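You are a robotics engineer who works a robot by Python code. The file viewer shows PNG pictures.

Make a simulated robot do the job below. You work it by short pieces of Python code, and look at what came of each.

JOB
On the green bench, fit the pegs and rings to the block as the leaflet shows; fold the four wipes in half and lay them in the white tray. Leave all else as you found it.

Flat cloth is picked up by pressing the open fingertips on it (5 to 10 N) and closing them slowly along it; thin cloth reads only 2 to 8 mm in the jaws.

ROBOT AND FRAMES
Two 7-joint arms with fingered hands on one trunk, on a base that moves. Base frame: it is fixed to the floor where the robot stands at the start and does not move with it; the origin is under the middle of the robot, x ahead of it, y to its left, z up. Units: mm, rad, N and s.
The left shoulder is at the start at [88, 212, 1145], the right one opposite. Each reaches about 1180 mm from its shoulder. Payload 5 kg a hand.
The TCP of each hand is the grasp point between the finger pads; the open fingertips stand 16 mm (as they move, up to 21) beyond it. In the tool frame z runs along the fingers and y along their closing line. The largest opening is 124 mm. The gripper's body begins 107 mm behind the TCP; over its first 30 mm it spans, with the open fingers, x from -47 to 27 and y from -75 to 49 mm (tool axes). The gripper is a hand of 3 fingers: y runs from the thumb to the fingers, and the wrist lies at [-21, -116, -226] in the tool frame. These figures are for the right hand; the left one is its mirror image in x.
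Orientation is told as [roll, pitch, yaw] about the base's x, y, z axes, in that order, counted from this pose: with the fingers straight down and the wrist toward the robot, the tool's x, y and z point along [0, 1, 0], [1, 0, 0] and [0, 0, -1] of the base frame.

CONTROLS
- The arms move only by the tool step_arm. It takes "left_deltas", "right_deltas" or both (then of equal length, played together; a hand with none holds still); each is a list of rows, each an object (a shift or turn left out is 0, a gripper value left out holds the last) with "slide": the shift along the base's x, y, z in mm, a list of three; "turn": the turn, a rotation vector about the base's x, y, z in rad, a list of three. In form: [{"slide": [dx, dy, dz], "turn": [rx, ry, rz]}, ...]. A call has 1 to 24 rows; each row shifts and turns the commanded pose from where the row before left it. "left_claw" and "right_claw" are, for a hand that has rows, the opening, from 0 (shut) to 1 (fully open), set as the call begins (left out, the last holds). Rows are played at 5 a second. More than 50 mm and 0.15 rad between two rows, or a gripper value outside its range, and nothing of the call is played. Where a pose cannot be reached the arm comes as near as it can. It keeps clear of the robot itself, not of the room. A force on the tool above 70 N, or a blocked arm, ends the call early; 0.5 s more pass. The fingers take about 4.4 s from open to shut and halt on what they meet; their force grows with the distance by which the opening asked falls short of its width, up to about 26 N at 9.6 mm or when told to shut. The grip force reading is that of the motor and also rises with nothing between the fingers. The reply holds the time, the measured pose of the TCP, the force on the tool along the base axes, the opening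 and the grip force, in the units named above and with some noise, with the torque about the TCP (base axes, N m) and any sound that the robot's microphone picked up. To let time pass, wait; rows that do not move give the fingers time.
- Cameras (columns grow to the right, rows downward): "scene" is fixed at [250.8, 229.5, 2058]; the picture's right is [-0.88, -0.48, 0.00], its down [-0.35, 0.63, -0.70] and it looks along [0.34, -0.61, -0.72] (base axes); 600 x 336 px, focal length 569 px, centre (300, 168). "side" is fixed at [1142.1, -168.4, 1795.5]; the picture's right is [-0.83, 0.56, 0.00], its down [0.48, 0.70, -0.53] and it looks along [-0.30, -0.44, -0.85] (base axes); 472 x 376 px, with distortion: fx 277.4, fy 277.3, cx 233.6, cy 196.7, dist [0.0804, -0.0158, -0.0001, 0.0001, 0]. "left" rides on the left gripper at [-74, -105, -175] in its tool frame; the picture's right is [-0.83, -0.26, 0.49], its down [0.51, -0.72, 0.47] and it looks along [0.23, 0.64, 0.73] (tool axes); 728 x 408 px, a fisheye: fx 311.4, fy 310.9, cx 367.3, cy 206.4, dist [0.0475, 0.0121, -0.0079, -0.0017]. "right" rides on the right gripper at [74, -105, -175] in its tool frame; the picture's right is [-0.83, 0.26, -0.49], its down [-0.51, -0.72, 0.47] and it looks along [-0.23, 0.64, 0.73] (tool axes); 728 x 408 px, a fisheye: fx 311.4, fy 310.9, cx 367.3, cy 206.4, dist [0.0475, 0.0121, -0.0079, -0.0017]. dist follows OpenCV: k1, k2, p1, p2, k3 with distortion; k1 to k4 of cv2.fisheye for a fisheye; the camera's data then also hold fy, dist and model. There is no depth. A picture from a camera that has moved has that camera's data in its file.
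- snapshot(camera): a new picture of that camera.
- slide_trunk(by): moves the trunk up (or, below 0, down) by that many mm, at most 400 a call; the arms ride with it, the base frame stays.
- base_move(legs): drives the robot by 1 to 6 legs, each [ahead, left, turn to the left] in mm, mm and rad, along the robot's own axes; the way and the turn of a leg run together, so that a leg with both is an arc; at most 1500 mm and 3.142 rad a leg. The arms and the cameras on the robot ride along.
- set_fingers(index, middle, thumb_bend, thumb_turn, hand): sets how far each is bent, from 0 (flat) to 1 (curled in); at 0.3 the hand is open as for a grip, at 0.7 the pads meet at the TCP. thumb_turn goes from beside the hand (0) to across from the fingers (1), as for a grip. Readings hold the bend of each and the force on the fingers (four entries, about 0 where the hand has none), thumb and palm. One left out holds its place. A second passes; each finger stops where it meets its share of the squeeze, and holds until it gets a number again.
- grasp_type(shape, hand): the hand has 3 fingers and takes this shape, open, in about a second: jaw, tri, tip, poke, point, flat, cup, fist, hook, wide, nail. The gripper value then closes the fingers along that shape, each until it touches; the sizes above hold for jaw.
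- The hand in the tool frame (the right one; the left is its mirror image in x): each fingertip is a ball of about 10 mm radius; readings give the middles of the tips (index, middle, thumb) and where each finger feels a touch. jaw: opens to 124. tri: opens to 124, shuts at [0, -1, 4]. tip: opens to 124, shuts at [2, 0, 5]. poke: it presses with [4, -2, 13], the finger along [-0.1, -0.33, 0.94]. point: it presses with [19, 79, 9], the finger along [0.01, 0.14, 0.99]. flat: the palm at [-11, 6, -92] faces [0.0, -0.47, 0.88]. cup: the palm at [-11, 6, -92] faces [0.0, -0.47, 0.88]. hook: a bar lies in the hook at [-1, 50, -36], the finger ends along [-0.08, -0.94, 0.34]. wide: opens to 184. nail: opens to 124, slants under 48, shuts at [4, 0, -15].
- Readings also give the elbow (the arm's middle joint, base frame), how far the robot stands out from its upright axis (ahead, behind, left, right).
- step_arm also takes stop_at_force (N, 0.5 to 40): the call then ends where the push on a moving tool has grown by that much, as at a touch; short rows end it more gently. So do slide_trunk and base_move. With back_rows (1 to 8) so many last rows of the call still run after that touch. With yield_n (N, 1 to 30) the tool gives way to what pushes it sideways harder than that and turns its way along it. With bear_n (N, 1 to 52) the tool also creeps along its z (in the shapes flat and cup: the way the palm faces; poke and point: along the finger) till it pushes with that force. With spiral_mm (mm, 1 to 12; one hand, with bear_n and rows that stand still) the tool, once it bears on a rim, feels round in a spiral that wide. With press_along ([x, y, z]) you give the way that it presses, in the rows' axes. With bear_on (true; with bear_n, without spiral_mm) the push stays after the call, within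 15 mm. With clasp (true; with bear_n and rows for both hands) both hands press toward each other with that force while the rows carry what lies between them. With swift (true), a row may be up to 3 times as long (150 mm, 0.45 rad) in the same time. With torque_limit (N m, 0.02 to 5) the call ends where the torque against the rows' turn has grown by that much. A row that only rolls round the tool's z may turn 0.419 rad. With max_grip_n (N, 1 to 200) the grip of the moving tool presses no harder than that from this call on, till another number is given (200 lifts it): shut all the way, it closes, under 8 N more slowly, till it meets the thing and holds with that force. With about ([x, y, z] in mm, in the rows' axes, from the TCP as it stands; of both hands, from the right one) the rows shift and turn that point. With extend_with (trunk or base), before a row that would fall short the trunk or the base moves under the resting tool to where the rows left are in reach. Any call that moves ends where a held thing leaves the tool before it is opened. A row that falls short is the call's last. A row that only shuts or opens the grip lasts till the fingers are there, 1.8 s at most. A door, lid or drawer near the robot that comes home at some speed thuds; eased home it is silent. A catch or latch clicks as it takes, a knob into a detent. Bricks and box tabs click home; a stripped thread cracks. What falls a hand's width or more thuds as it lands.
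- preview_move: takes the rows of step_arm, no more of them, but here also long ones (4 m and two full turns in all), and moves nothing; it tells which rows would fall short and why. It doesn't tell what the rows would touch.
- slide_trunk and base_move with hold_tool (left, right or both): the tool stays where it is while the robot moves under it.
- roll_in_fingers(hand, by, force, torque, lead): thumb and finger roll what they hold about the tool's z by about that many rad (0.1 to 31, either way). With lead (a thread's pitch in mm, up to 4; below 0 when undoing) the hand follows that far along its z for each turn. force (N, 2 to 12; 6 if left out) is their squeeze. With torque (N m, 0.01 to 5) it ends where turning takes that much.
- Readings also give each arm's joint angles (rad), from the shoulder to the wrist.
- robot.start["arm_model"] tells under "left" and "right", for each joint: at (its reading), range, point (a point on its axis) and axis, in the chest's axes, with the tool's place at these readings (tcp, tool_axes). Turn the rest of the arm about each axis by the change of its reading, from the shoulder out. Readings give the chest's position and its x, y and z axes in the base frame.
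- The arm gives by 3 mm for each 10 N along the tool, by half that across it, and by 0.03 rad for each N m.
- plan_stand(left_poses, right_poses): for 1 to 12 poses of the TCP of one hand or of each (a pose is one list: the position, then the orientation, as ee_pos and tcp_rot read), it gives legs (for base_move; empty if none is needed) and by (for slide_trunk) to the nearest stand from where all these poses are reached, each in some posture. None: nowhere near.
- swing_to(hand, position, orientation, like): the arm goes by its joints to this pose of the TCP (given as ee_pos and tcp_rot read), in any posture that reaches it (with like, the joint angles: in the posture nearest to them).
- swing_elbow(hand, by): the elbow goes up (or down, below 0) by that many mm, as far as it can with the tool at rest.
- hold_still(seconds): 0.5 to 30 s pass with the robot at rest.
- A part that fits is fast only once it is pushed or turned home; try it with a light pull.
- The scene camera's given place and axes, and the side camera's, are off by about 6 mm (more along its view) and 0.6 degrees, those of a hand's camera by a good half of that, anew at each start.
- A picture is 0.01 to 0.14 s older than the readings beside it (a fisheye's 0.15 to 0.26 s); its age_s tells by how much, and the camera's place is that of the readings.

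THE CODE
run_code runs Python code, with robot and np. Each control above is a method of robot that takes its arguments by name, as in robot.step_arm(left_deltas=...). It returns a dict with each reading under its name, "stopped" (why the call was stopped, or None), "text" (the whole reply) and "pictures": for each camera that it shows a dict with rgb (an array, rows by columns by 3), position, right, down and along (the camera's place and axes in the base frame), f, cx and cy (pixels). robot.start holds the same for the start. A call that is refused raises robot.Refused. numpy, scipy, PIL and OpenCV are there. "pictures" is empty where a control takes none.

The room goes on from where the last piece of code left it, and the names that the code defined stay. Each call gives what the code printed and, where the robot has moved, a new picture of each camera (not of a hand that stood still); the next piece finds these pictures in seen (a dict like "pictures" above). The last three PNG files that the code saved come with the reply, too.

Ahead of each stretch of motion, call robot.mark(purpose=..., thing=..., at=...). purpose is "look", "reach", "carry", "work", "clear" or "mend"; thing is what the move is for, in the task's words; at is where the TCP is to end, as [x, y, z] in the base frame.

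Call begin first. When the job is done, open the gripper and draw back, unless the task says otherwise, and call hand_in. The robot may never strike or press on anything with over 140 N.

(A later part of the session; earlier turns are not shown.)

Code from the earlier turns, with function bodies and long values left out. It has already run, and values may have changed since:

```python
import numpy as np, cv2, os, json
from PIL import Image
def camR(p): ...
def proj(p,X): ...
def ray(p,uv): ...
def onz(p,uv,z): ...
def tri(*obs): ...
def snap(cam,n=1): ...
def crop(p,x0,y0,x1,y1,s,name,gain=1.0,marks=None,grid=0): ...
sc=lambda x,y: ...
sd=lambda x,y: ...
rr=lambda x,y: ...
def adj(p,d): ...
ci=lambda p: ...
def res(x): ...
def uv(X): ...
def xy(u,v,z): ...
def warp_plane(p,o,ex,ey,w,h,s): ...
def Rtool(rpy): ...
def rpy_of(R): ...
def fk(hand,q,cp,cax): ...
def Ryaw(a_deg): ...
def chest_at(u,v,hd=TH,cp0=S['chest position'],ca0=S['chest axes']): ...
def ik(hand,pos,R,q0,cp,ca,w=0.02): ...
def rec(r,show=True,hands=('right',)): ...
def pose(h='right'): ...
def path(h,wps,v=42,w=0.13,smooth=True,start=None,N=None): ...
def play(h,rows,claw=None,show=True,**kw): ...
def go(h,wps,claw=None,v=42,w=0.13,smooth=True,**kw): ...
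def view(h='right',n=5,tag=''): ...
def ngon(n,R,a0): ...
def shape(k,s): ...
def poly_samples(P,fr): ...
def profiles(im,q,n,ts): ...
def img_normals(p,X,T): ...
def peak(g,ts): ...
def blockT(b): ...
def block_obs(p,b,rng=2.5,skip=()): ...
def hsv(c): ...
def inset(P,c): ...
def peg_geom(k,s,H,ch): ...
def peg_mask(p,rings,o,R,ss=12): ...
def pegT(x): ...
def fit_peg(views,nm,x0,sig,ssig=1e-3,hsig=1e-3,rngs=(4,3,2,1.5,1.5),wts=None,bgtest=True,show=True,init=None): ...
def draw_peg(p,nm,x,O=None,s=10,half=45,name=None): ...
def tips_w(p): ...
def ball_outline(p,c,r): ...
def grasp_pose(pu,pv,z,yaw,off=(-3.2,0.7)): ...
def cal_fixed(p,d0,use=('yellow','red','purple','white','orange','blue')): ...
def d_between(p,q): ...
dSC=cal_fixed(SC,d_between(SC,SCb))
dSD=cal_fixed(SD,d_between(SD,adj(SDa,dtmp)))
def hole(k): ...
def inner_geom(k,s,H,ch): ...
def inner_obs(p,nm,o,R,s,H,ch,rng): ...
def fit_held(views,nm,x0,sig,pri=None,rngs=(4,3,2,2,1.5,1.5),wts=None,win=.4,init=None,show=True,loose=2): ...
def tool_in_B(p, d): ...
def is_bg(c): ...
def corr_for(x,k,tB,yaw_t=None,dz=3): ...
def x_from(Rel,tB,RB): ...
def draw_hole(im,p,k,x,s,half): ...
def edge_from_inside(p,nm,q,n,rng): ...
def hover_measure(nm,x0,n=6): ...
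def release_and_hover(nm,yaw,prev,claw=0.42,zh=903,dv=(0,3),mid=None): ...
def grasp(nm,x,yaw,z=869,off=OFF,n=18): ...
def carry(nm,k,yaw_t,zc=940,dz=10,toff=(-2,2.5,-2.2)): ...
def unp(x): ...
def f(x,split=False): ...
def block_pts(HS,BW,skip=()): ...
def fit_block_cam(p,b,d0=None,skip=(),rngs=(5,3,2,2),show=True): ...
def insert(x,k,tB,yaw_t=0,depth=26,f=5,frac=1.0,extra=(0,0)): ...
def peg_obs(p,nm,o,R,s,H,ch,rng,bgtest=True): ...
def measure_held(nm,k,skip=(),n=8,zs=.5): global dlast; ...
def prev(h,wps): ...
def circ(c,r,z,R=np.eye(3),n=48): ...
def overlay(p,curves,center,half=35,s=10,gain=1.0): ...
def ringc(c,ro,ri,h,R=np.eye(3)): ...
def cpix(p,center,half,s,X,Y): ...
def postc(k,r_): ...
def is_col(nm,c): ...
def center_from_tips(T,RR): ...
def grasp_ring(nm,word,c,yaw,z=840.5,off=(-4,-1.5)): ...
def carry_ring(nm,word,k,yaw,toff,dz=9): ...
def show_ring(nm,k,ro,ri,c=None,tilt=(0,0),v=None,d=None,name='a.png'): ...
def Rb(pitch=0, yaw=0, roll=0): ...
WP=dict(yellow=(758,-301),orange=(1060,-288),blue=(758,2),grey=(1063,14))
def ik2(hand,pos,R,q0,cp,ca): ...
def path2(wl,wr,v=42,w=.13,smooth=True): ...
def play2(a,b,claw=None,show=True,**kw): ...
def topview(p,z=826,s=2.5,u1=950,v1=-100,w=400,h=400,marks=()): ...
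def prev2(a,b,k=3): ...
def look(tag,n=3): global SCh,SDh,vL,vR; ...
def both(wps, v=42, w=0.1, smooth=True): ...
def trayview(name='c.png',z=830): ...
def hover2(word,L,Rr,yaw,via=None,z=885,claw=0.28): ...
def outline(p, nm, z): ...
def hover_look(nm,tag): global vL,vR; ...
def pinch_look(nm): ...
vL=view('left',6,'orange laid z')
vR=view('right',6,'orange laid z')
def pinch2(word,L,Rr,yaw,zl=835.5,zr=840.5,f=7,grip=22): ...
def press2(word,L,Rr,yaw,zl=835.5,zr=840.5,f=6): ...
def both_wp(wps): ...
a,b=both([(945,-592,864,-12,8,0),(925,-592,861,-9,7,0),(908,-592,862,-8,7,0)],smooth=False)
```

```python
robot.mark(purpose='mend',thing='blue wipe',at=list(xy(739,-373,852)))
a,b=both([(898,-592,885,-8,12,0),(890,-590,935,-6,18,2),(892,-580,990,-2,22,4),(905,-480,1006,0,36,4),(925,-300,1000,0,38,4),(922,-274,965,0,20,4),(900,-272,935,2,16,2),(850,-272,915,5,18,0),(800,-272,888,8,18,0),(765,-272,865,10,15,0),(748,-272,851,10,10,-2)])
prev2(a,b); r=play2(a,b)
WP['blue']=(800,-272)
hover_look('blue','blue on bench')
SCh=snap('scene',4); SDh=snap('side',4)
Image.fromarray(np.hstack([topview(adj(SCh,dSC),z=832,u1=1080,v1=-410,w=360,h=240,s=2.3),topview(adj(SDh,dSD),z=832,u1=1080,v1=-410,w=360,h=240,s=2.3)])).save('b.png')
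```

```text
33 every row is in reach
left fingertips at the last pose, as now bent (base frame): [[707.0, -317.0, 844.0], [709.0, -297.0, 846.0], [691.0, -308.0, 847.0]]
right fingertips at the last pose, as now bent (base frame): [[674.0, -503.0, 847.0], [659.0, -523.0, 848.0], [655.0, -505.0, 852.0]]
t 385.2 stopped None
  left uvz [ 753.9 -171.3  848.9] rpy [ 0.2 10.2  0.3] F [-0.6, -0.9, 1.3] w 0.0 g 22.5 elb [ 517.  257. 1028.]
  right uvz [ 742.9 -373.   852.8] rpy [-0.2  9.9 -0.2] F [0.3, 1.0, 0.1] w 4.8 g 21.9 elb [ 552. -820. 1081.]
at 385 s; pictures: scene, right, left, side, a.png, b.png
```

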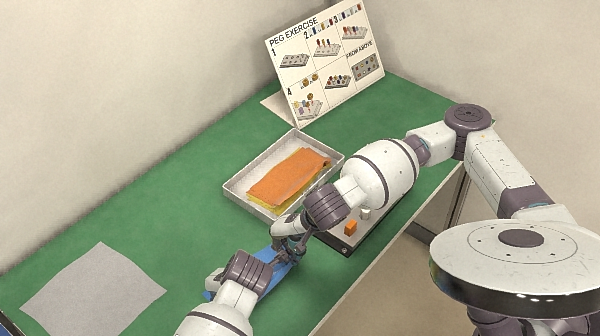

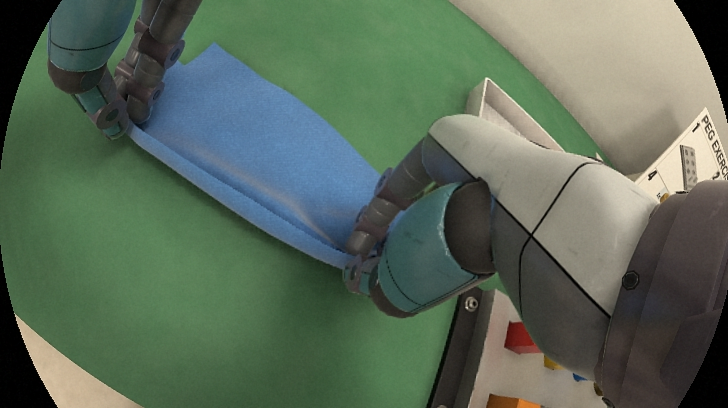

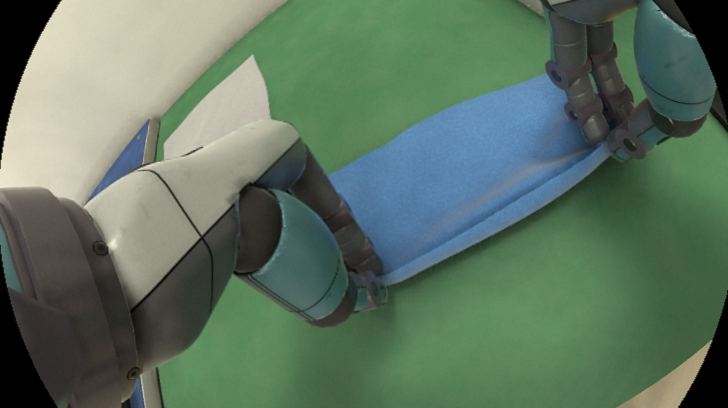

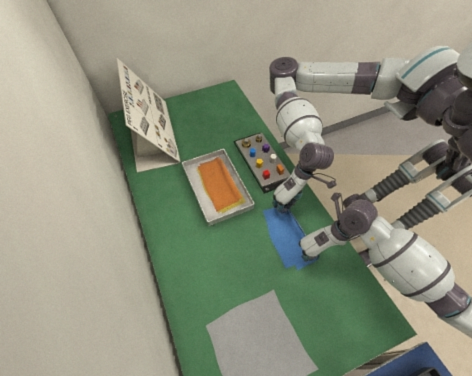

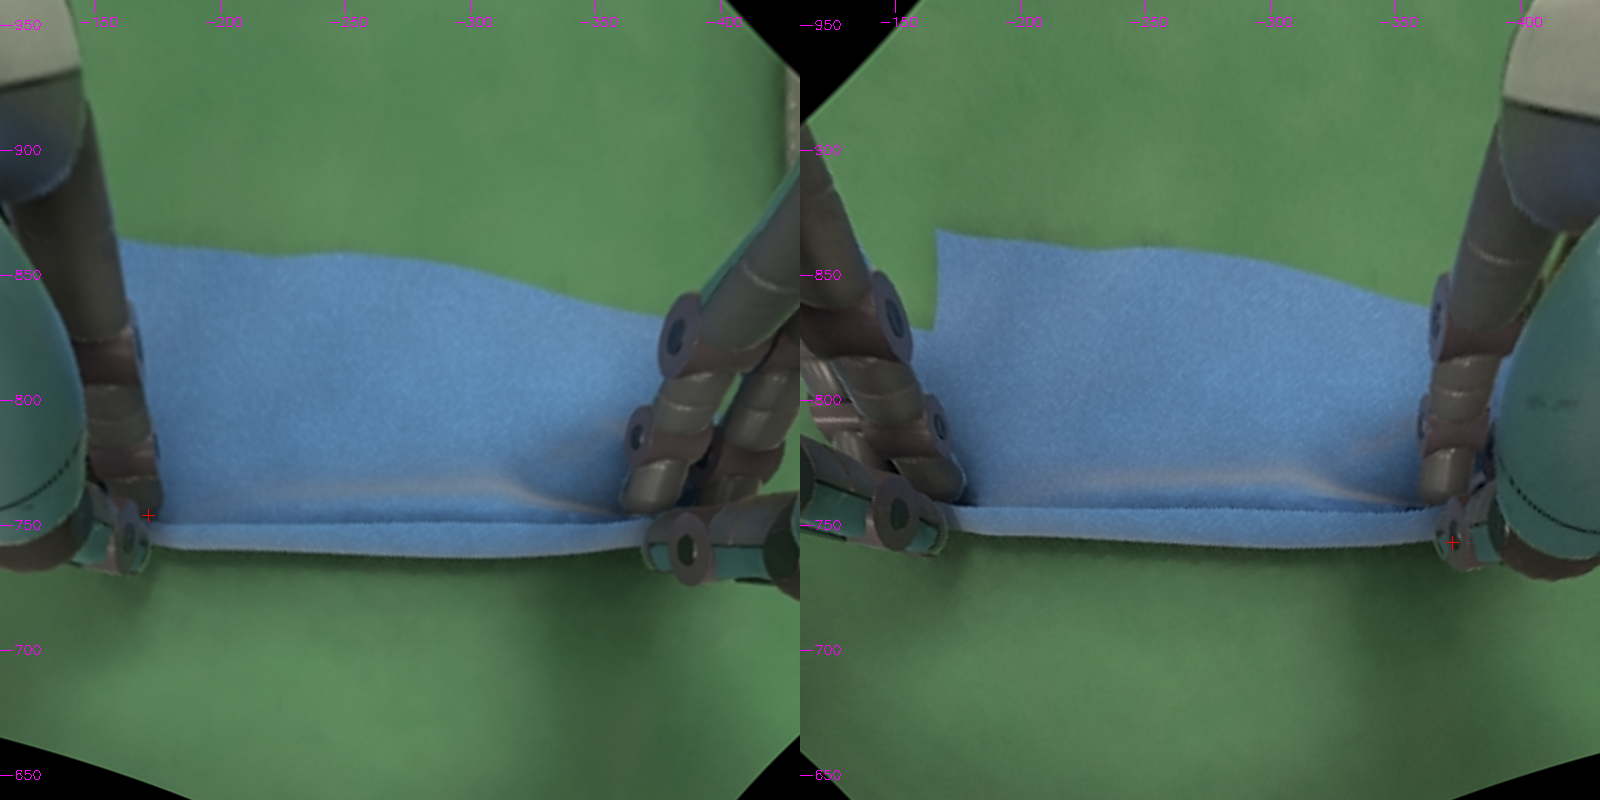

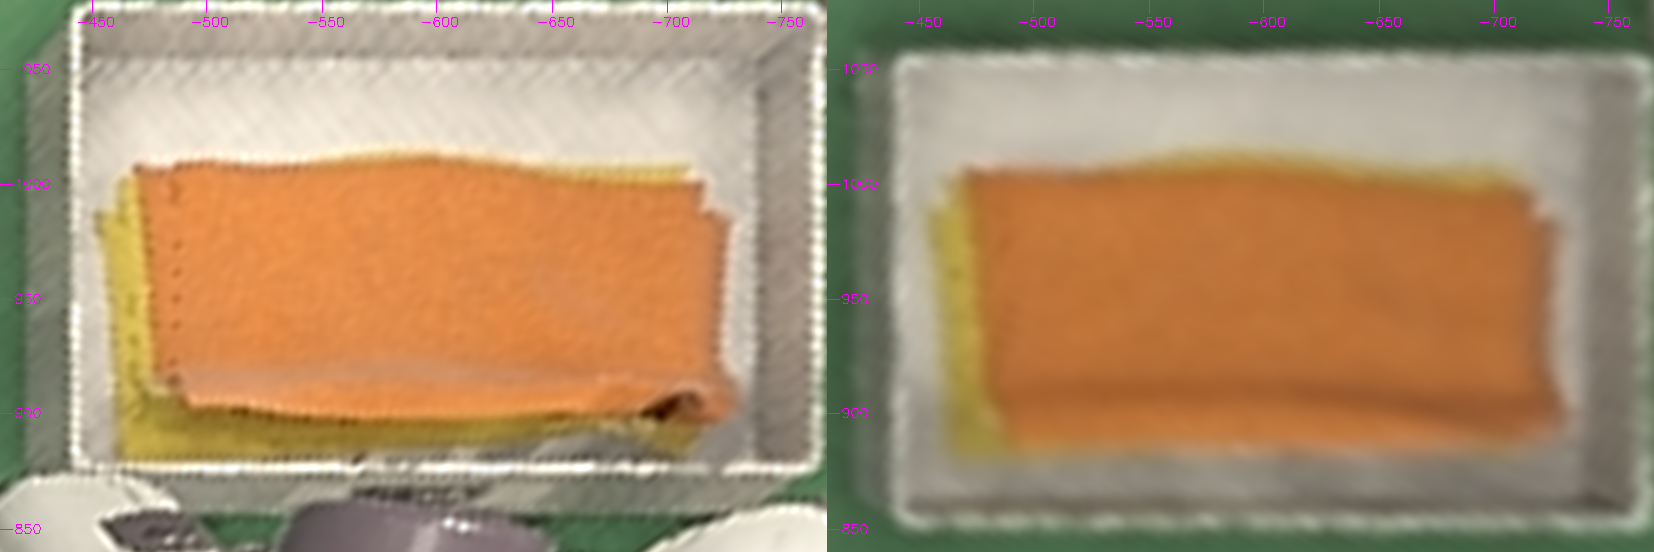

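```python
robot.mark(purpose='mend',thing='blue wipe',at=list(xy(807,-386,845)))
r=play2([{}]*3,[{}]*3,claw=0.13,show=False)
a,b=path2([(xy(754,-171,868),Rb(9),8),(xy(770,-174,884),Rb(7),12),(xy(828,-185,878),Rb(4,-5),16),(xy(838,-187,858),Rb(4,-5),10)],[(xy(743,-373,872),Rb(9),8),(xy(755,-375,888),Rb(7),12),(xy(798,-385,882),Rb(4,-5),16),(xy(805,-386,862),Rb(4,-5),10)],smooth=False)
r=play2(a,b)
WP['blue']=(820,-280)
hover_look('blue','blue top hem')
SCh=snap('scene',6); SDh=snap('side',6)
Image.fromarray(np.vstack([np.hstack([crop(vL,320,160,480,320,5,None,gain=1.3),crop(vL,500,40,660,200,5,None,gain=1.3)]),np.hstack([crop(vR,70,40,230,200,5,None,gain=1.3),crop(vR,270,170,430,330,5,None,gain=1.3)])])).save('b.png')
```

```text
t 389.2 stopped None
  left uvz [ 838.1 -186.8  857.1] rpy [ 0.1  4.  -4.8] F [-0.3, 0.3, 1.5] w 16.2 g 0.1 elb [ 540.  233. 1032.]
  right uvz [ 805. -386.  861.] rpy [ 0.1  3.9 -4.7] F [-0.2, -0.5, 0.3] w 16.8 g 0.0 elb [ 555. -817. 1085.]
at 389 s; pictures: scene, right, left, side, a.png, b.png
```

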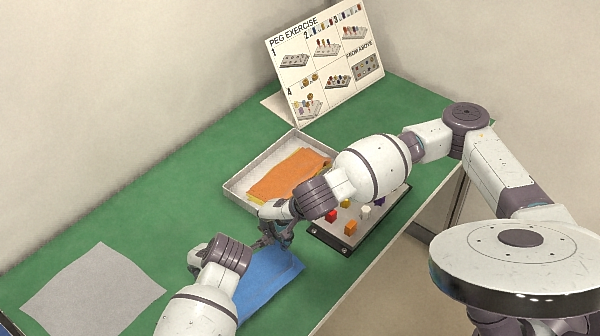

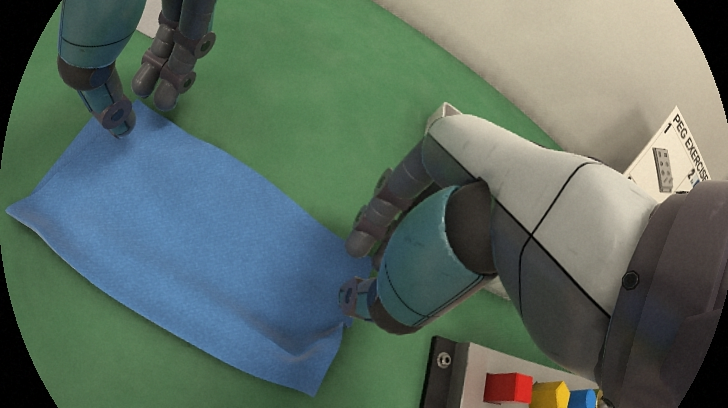

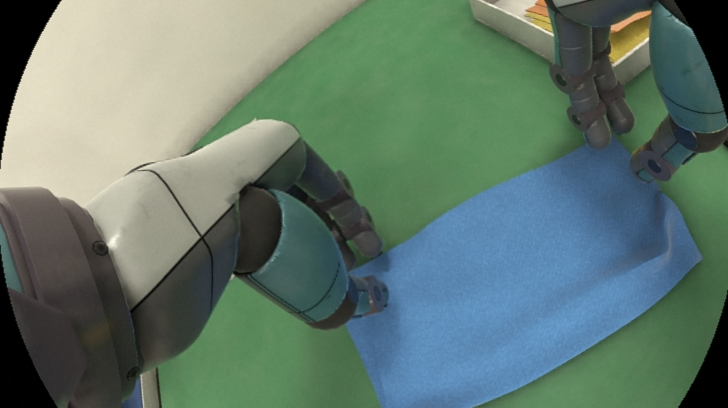

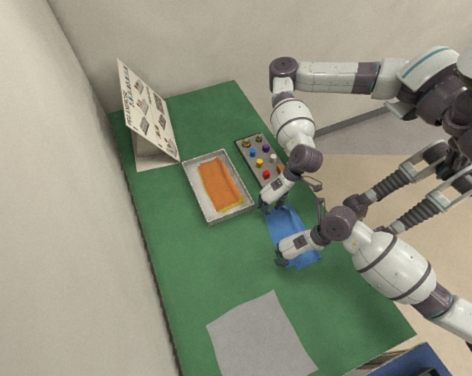

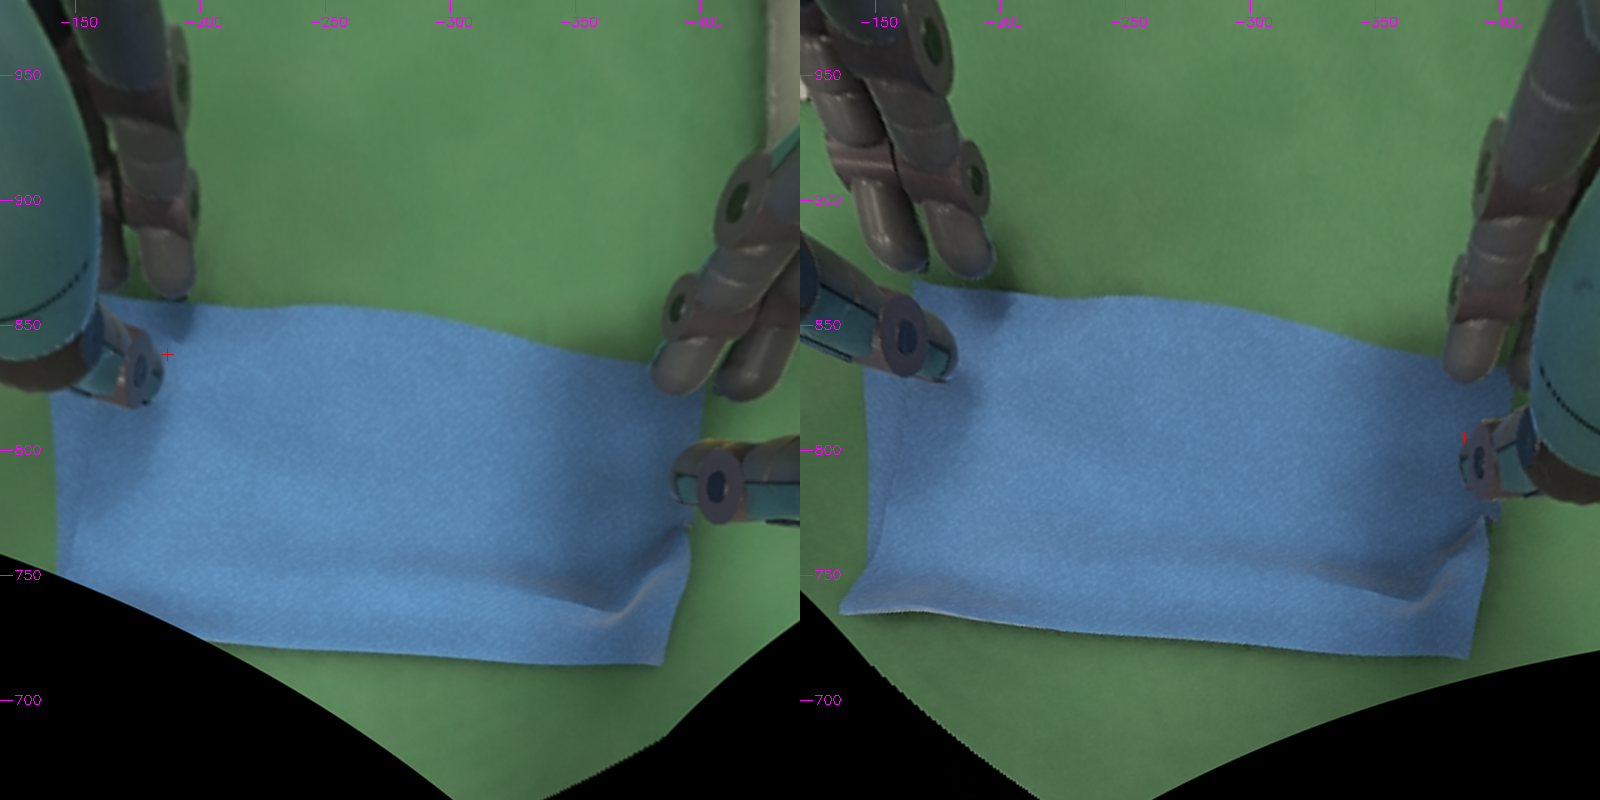

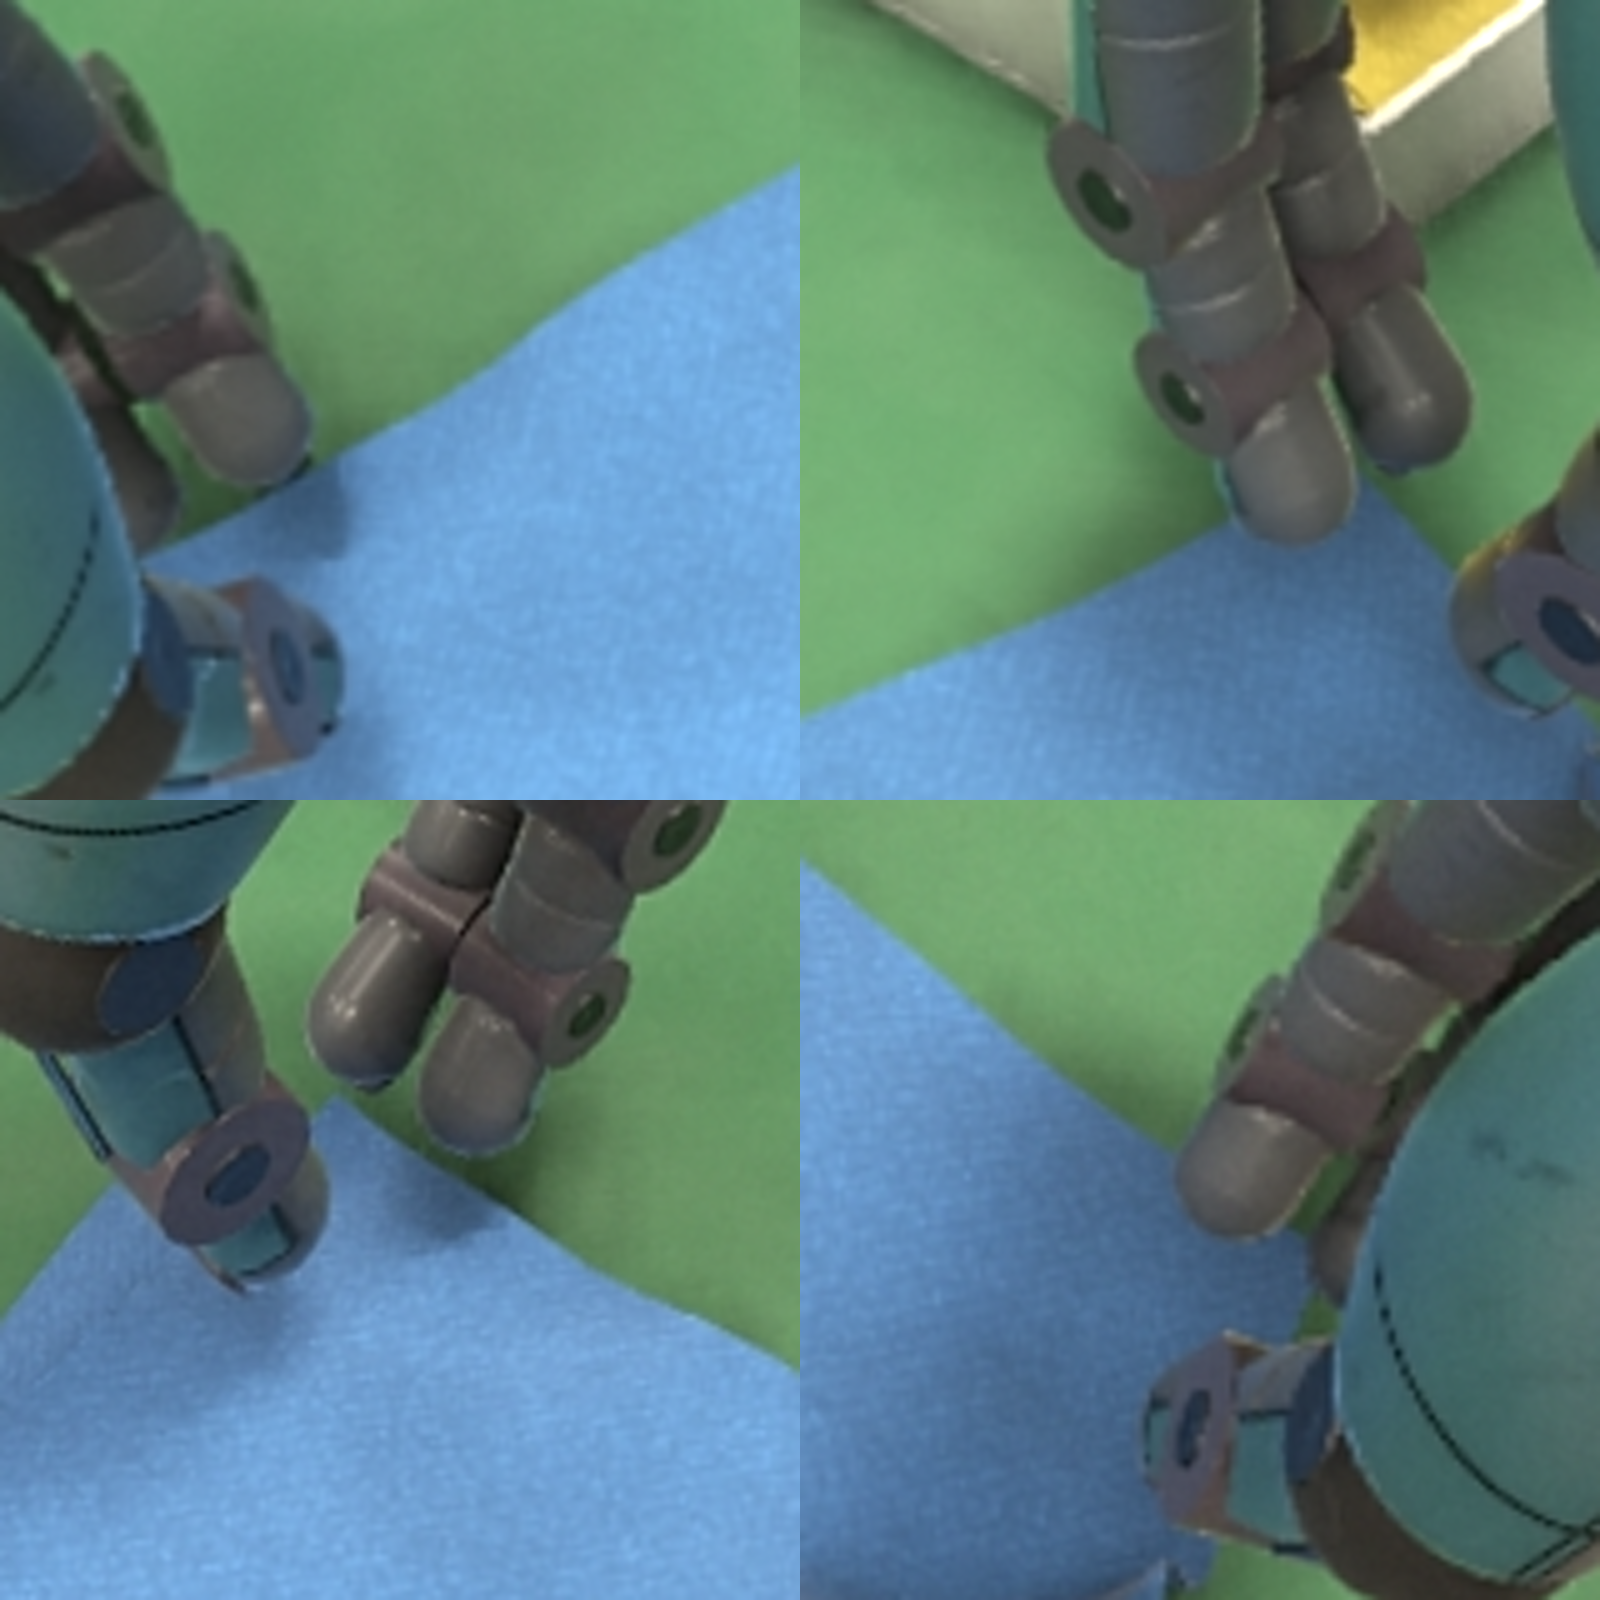

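```python
a,b=path2([(xy(834.5,-185,840),Rb(4,-5))],[(xy(810.5,-381,844.5),Rb(4,-5))],v=7,smooth=False)
r=play2(a,b,show=False)
r=play2([{}]*6,[{}]*6,bear_n=4)
def sl(du,dv,dz=0): return [float(x) for x in xy(du,dv,dz)-xy(0,0,0)]
n=6
ra=[dict(slide=sl(32/n,4/n),turn=[0,0,float(np.radians(2.5)/n)])]*n; rb=[dict(slide=sl(46/n,3/n),turn=[0,0,float(np.radians(2.5)/n)])]*n
r=play2(ra,rb,bear_n=4)
hover_look('blue','blue top pulled')
SCh=snap('scene',6); SDh=snap('side',6)
Image.fromarray(np.hstack([topview(adj(SCh,dSC),z=826,u1=980,v1=-120,w=320,h=320,s=2.5),topview(adj(SDh,dSD),z=826,u1=980,v1=-120,w=320,h=320,s=2.5)])).save('b.png')
```

```text
t 391.7 stopped None
  left uvz [ 834.1 -185.5  837.7] rpy [ 0.1  3.9 -5.3] F [0.4, 0.2, 3.4] w 16.2 g 0.0 elb [ 535.  236. 1022.]
  right uvz [ 810.3 -380.8  842.2] rpy [ 0.1  3.6 -5.2] F [0.6, -0.7, 4.7] w 15.6 g 0.1 elb [ 559. -810. 1073.]
t 393.4 stopped None
  left uvz [ 864.8 -182.1  837. ] rpy [-0.2  3.8 -2.8] F [-2.1, 0.8, 3.8] w 15.0 g 0.1 elb [ 544.  225. 1019.]
  right uvz [ 854.5 -378.   841.1] rpy [ 0.2  4.1 -2.7] F [-3.9, 0.1, 5.8] w 16.2 g 0.0 elb [ 569. -797. 1071.]
at 394 s; pictures: scene, right, left, side, a.png, b.png
```

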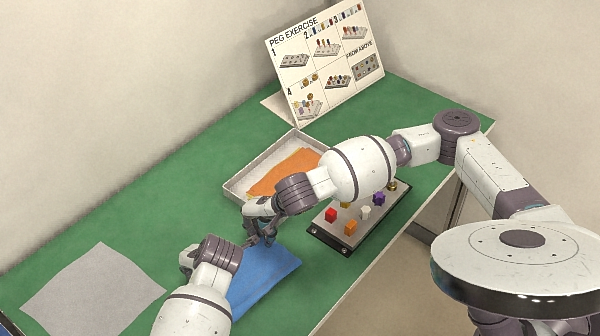

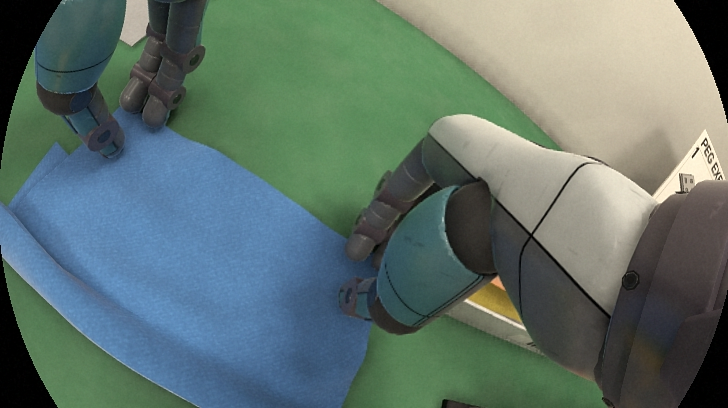

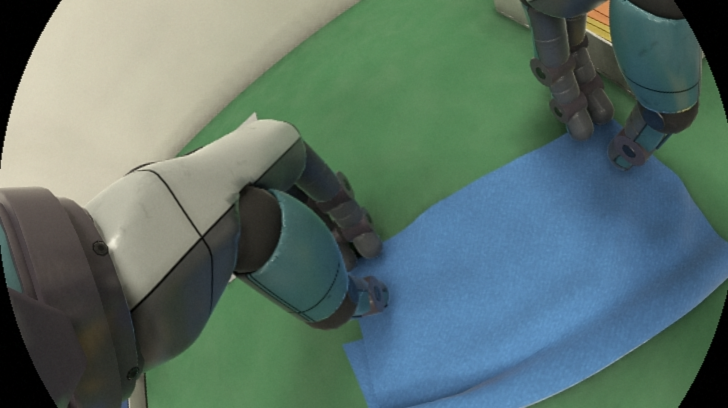

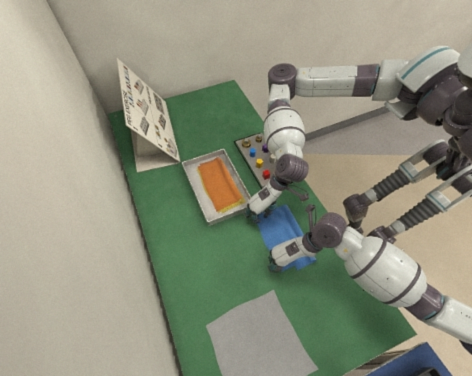

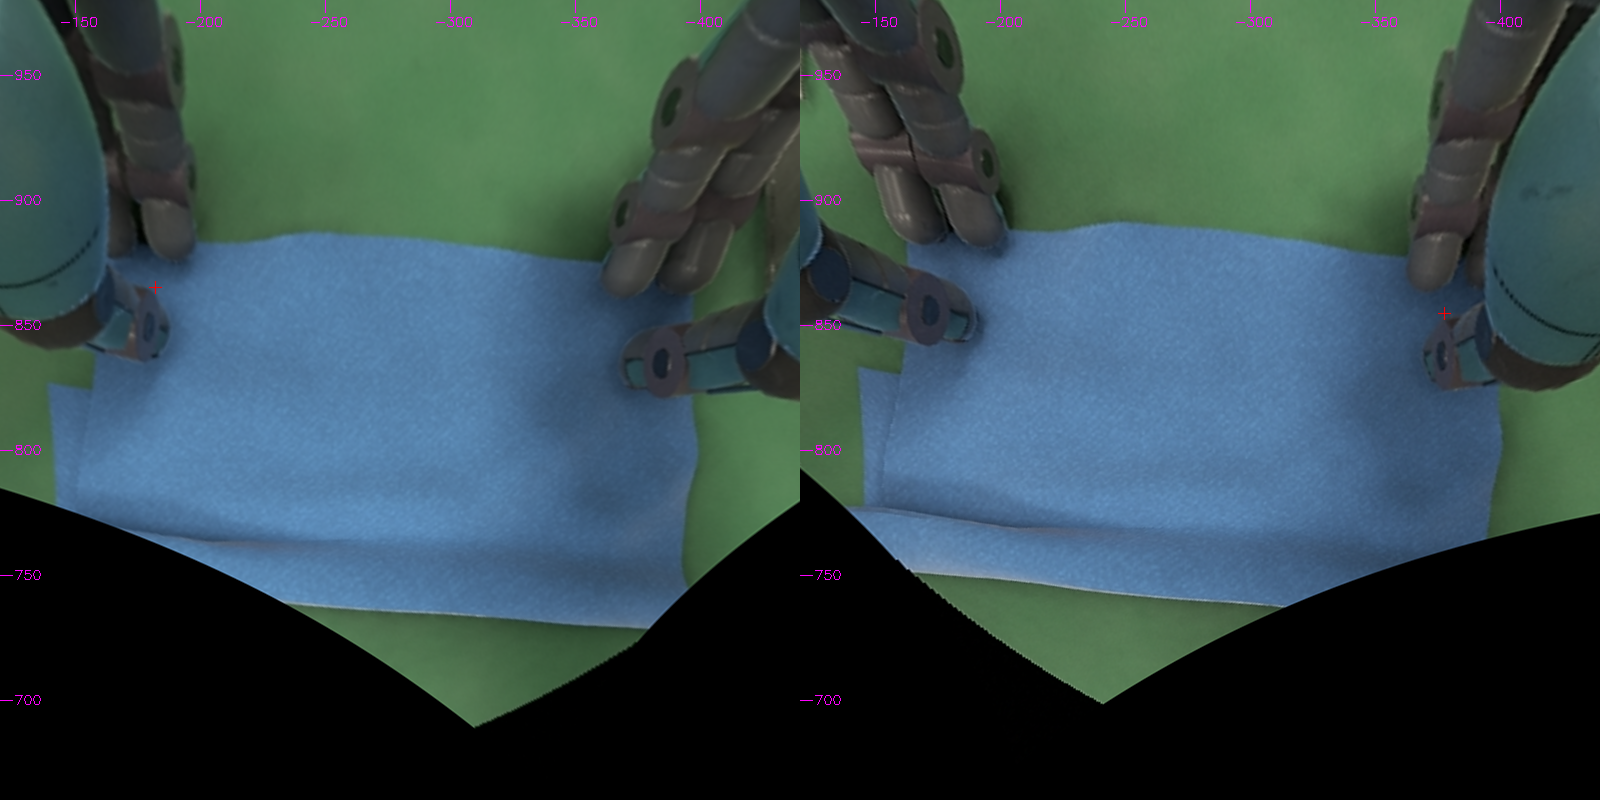

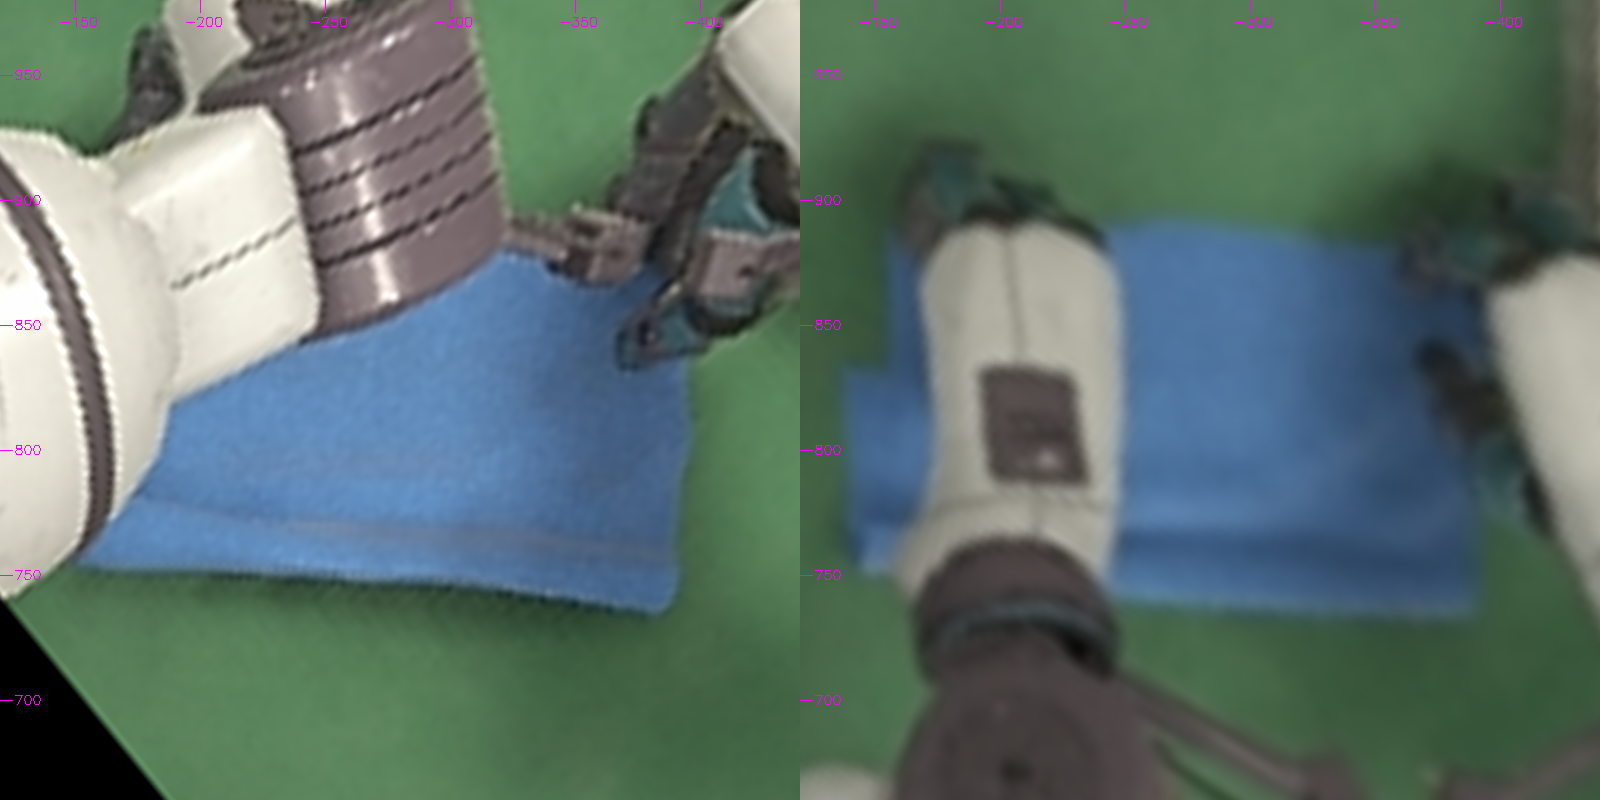

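```python
n=5
ra=[dict(slide=sl(32/n,2/n),turn=[0,0,float(np.radians(1.5)/n)])]*n; rb=[dict(slide=sl(36/n,3/n),turn=[0,0,float(np.radians(1.5)/n)])]*n
r=play2(ra,rb,bear_n=4)
pl,pr=uv(pose('left')[0]),uv(pose('right')[0])
robot.mark(purpose='reach',thing='blue wipe',at=list(xy(862,-374,843)))
a,b=path2([(xy(pl[0],pl[1],848),Rb(4,-1),6),(xy(862,-179,856),Rb(3,-1),6)],[(xy(pr[0],pr[1],852),Rb(4,-1),6),(xy(861,-375,860),Rb(3,-1),6)],smooth=False)
r=play2(a[:2],b[:2],show=False)
r=play2(a[2:],b[2:],claw=0.5)
WP['blue']=(850,-278)
hover_look('blue','blue hem hover')
```

```text
t 395.0 stopped None
  left uvz [ 897.2 -179.6  836.9] rpy [-0.1  3.8 -1.3] F [-2.1, -0.4, 4.8] w 15.3 g 0.1 elb [ 555.  212. 1018.]
  right uvz [ 891.2 -375.2  842.2] rpy [ 0.   4.2 -1.1] F [-3.6, -0.1, 5.4] w 16.2 g 0.0 elb [ 579. -783. 1070.]
t 397.6 stopped None
  left uvz [ 862.8 -178.4  853.7] rpy [ 0.2  3.5 -0.8] F [-0.2, 0.1, 1.8] w 58.5 g 0.1 elb [ 545.  225. 1021.]
  right uvz [ 861.8 -375.1  857. ] rpy [ 0.2  3.  -1.1] F [-0.3, -0.1, 0.1] w 59.4 g 0.0 elb [ 571. -797. 1077.]
at 398 s; pictures: scene, right, left, side, a.png
```

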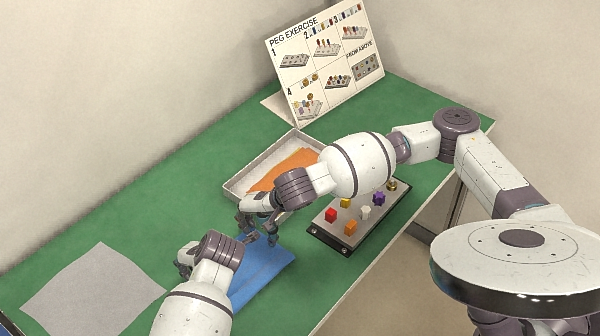

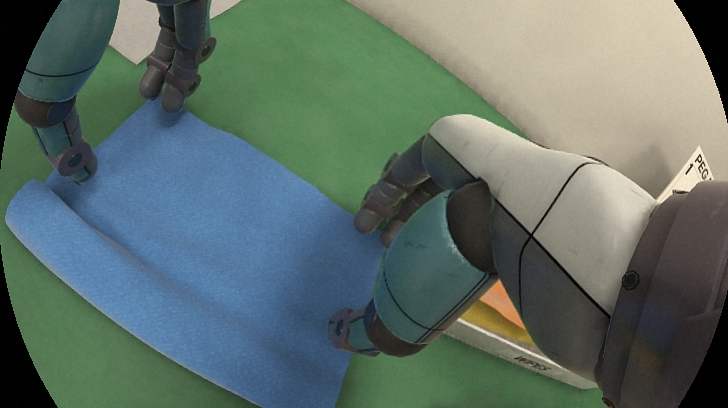

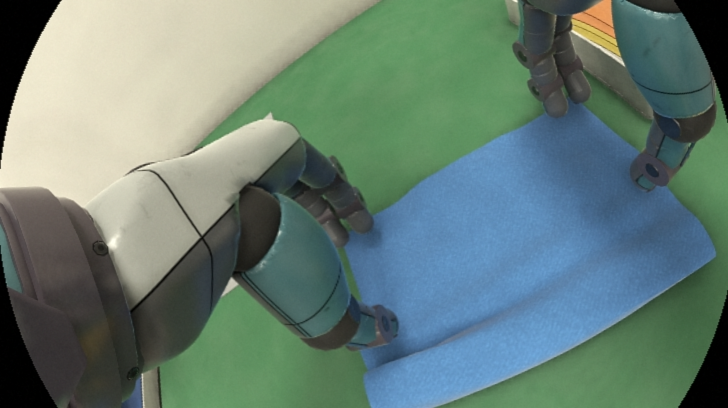

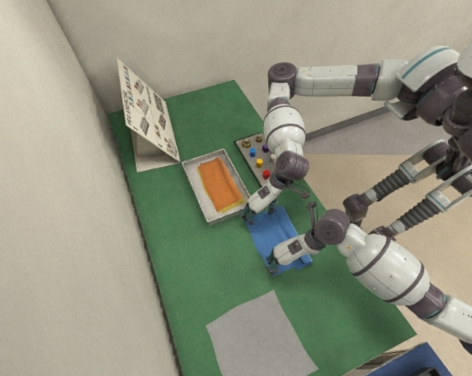

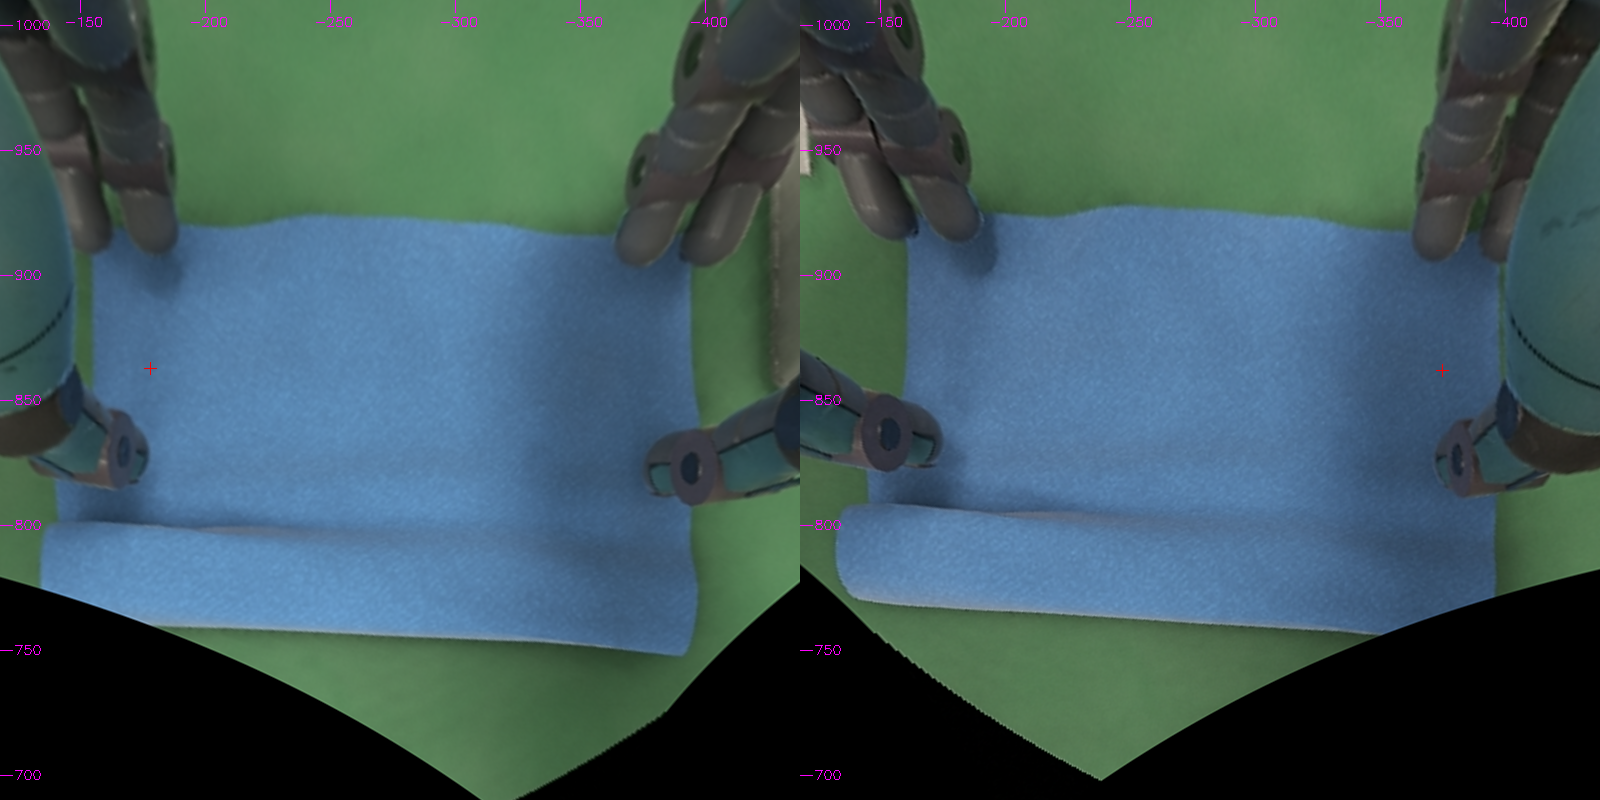

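```python
def hem_pinch(word,L,Rr,yaw=0):
    a,b=path2([(xy(*L,841),Rb(3,yaw))],[(xy(*Rr,845.5),Rb(3,yaw))],v=7,smooth=False)
    r=play2(a,b,show=False)
    r=play2([{}]*6,[{}]*6,bear_n=5)
    robot.mark(purpose='work',thing=word,at=list(pose('right')[0]))
    rows=[dict(slide=[0,0,-.35])]*5
    r=play2(rows,rows,claw=0.2,bear_n=5)
    for h in('left','right'): print(r[h+'_fingertips'])
    pl,pr=uv(pose('left')[0]),uv(pose('right')[0])
    a,b=path2([(xy(pl[0],pl[1],pl[2]-.8),Rb(0,yaw))],[(xy(pr[0],pr[1],pr[2]-.4),Rb(-1,yaw))],w=.04,smooth=False)
    r=play2(a+[{}],b+[{}],bear_n=6,show=False)
    r=play2([{}]*6,[{}]*6,claw=0.0,bear_n=6,max_grip_n=22)
    for h in('left','right'): print(r[h+'_fingertips'])
    return r
r=hem_pinch('blue wipe',(865,-176.5),(864,-378),-1)
pinch_look('blue')
```

```text
t 400.5 stopped None
  left uvz [ 865.3 -176.8  838.1] rpy [-0.2  2.5 -1.2] F [0.0, 0.1, 4.2] w 59.1 g 0.1 elb [ 540.  228. 1016.]
  right uvz [ 863.3 -376.9  842.2] rpy [ 0.   2.5 -1.1] F [-0.6, -0.1, 6.1] w 61.8 g 0.1 elb [ 568. -796. 1068.]
t 402.7 stopped stopped in row 1 (left hand): the held thing left the tool; the commanded pose is now the measured one
  left uvz [ 863.9 -177.1  836.9] rpy [-0.3  2.7 -1.3] F [-3.2, 0.9, 6.1] w 22.8 g 0.1 elb [ 539.  228. 1016.]
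  right uvz [ 862.4 -377.8  840.4] rpy [-0.1  2.9 -1.1] F [-1.4, 0.3, 2.6] w 21.6 g 21.1 elb [ 569. -797. 1068.]
STOPPED stopped in row 1 (left hand): the held thing left the tool; the commanded pose is now the measured one
[[-7.5, 19.5, 4.6], [16.3, 22.4, 4.1], [0.4, -22.6, 4.4]]
[[8.1, 16.3, 3.7], [-15.5, 15.9, 3.4], [1.4, -9.3, 0.0]]
t 407.4 stopped None
  left uvz [ 865.  -176.8  834.8] rpy [ 0.1 -0.1 -1. ] F [0.4, -0.1, 4.4] w 1.5 g 21.9 elb [ 536.  231. 1012.]
  right uvz [ 863.3 -377.6  838.7] rpy [ 0.  -1.4 -1.1] F [-0.2, -0.8, 6.4] w 7.5 g 22.2 elb [ 563. -801. 1061.]
[[-8.1, 11.0, 3.5], [14.9, 4.2, 3.9], [-0.7, -6.2, 2.2]]
[[9.1, 14.3, 4.3], [-15.3, 4.7, 0.7], [1.0, -4.0, 0.4]]
at 407 s; pictures: scene, right, left, side, a.png, b.png
```

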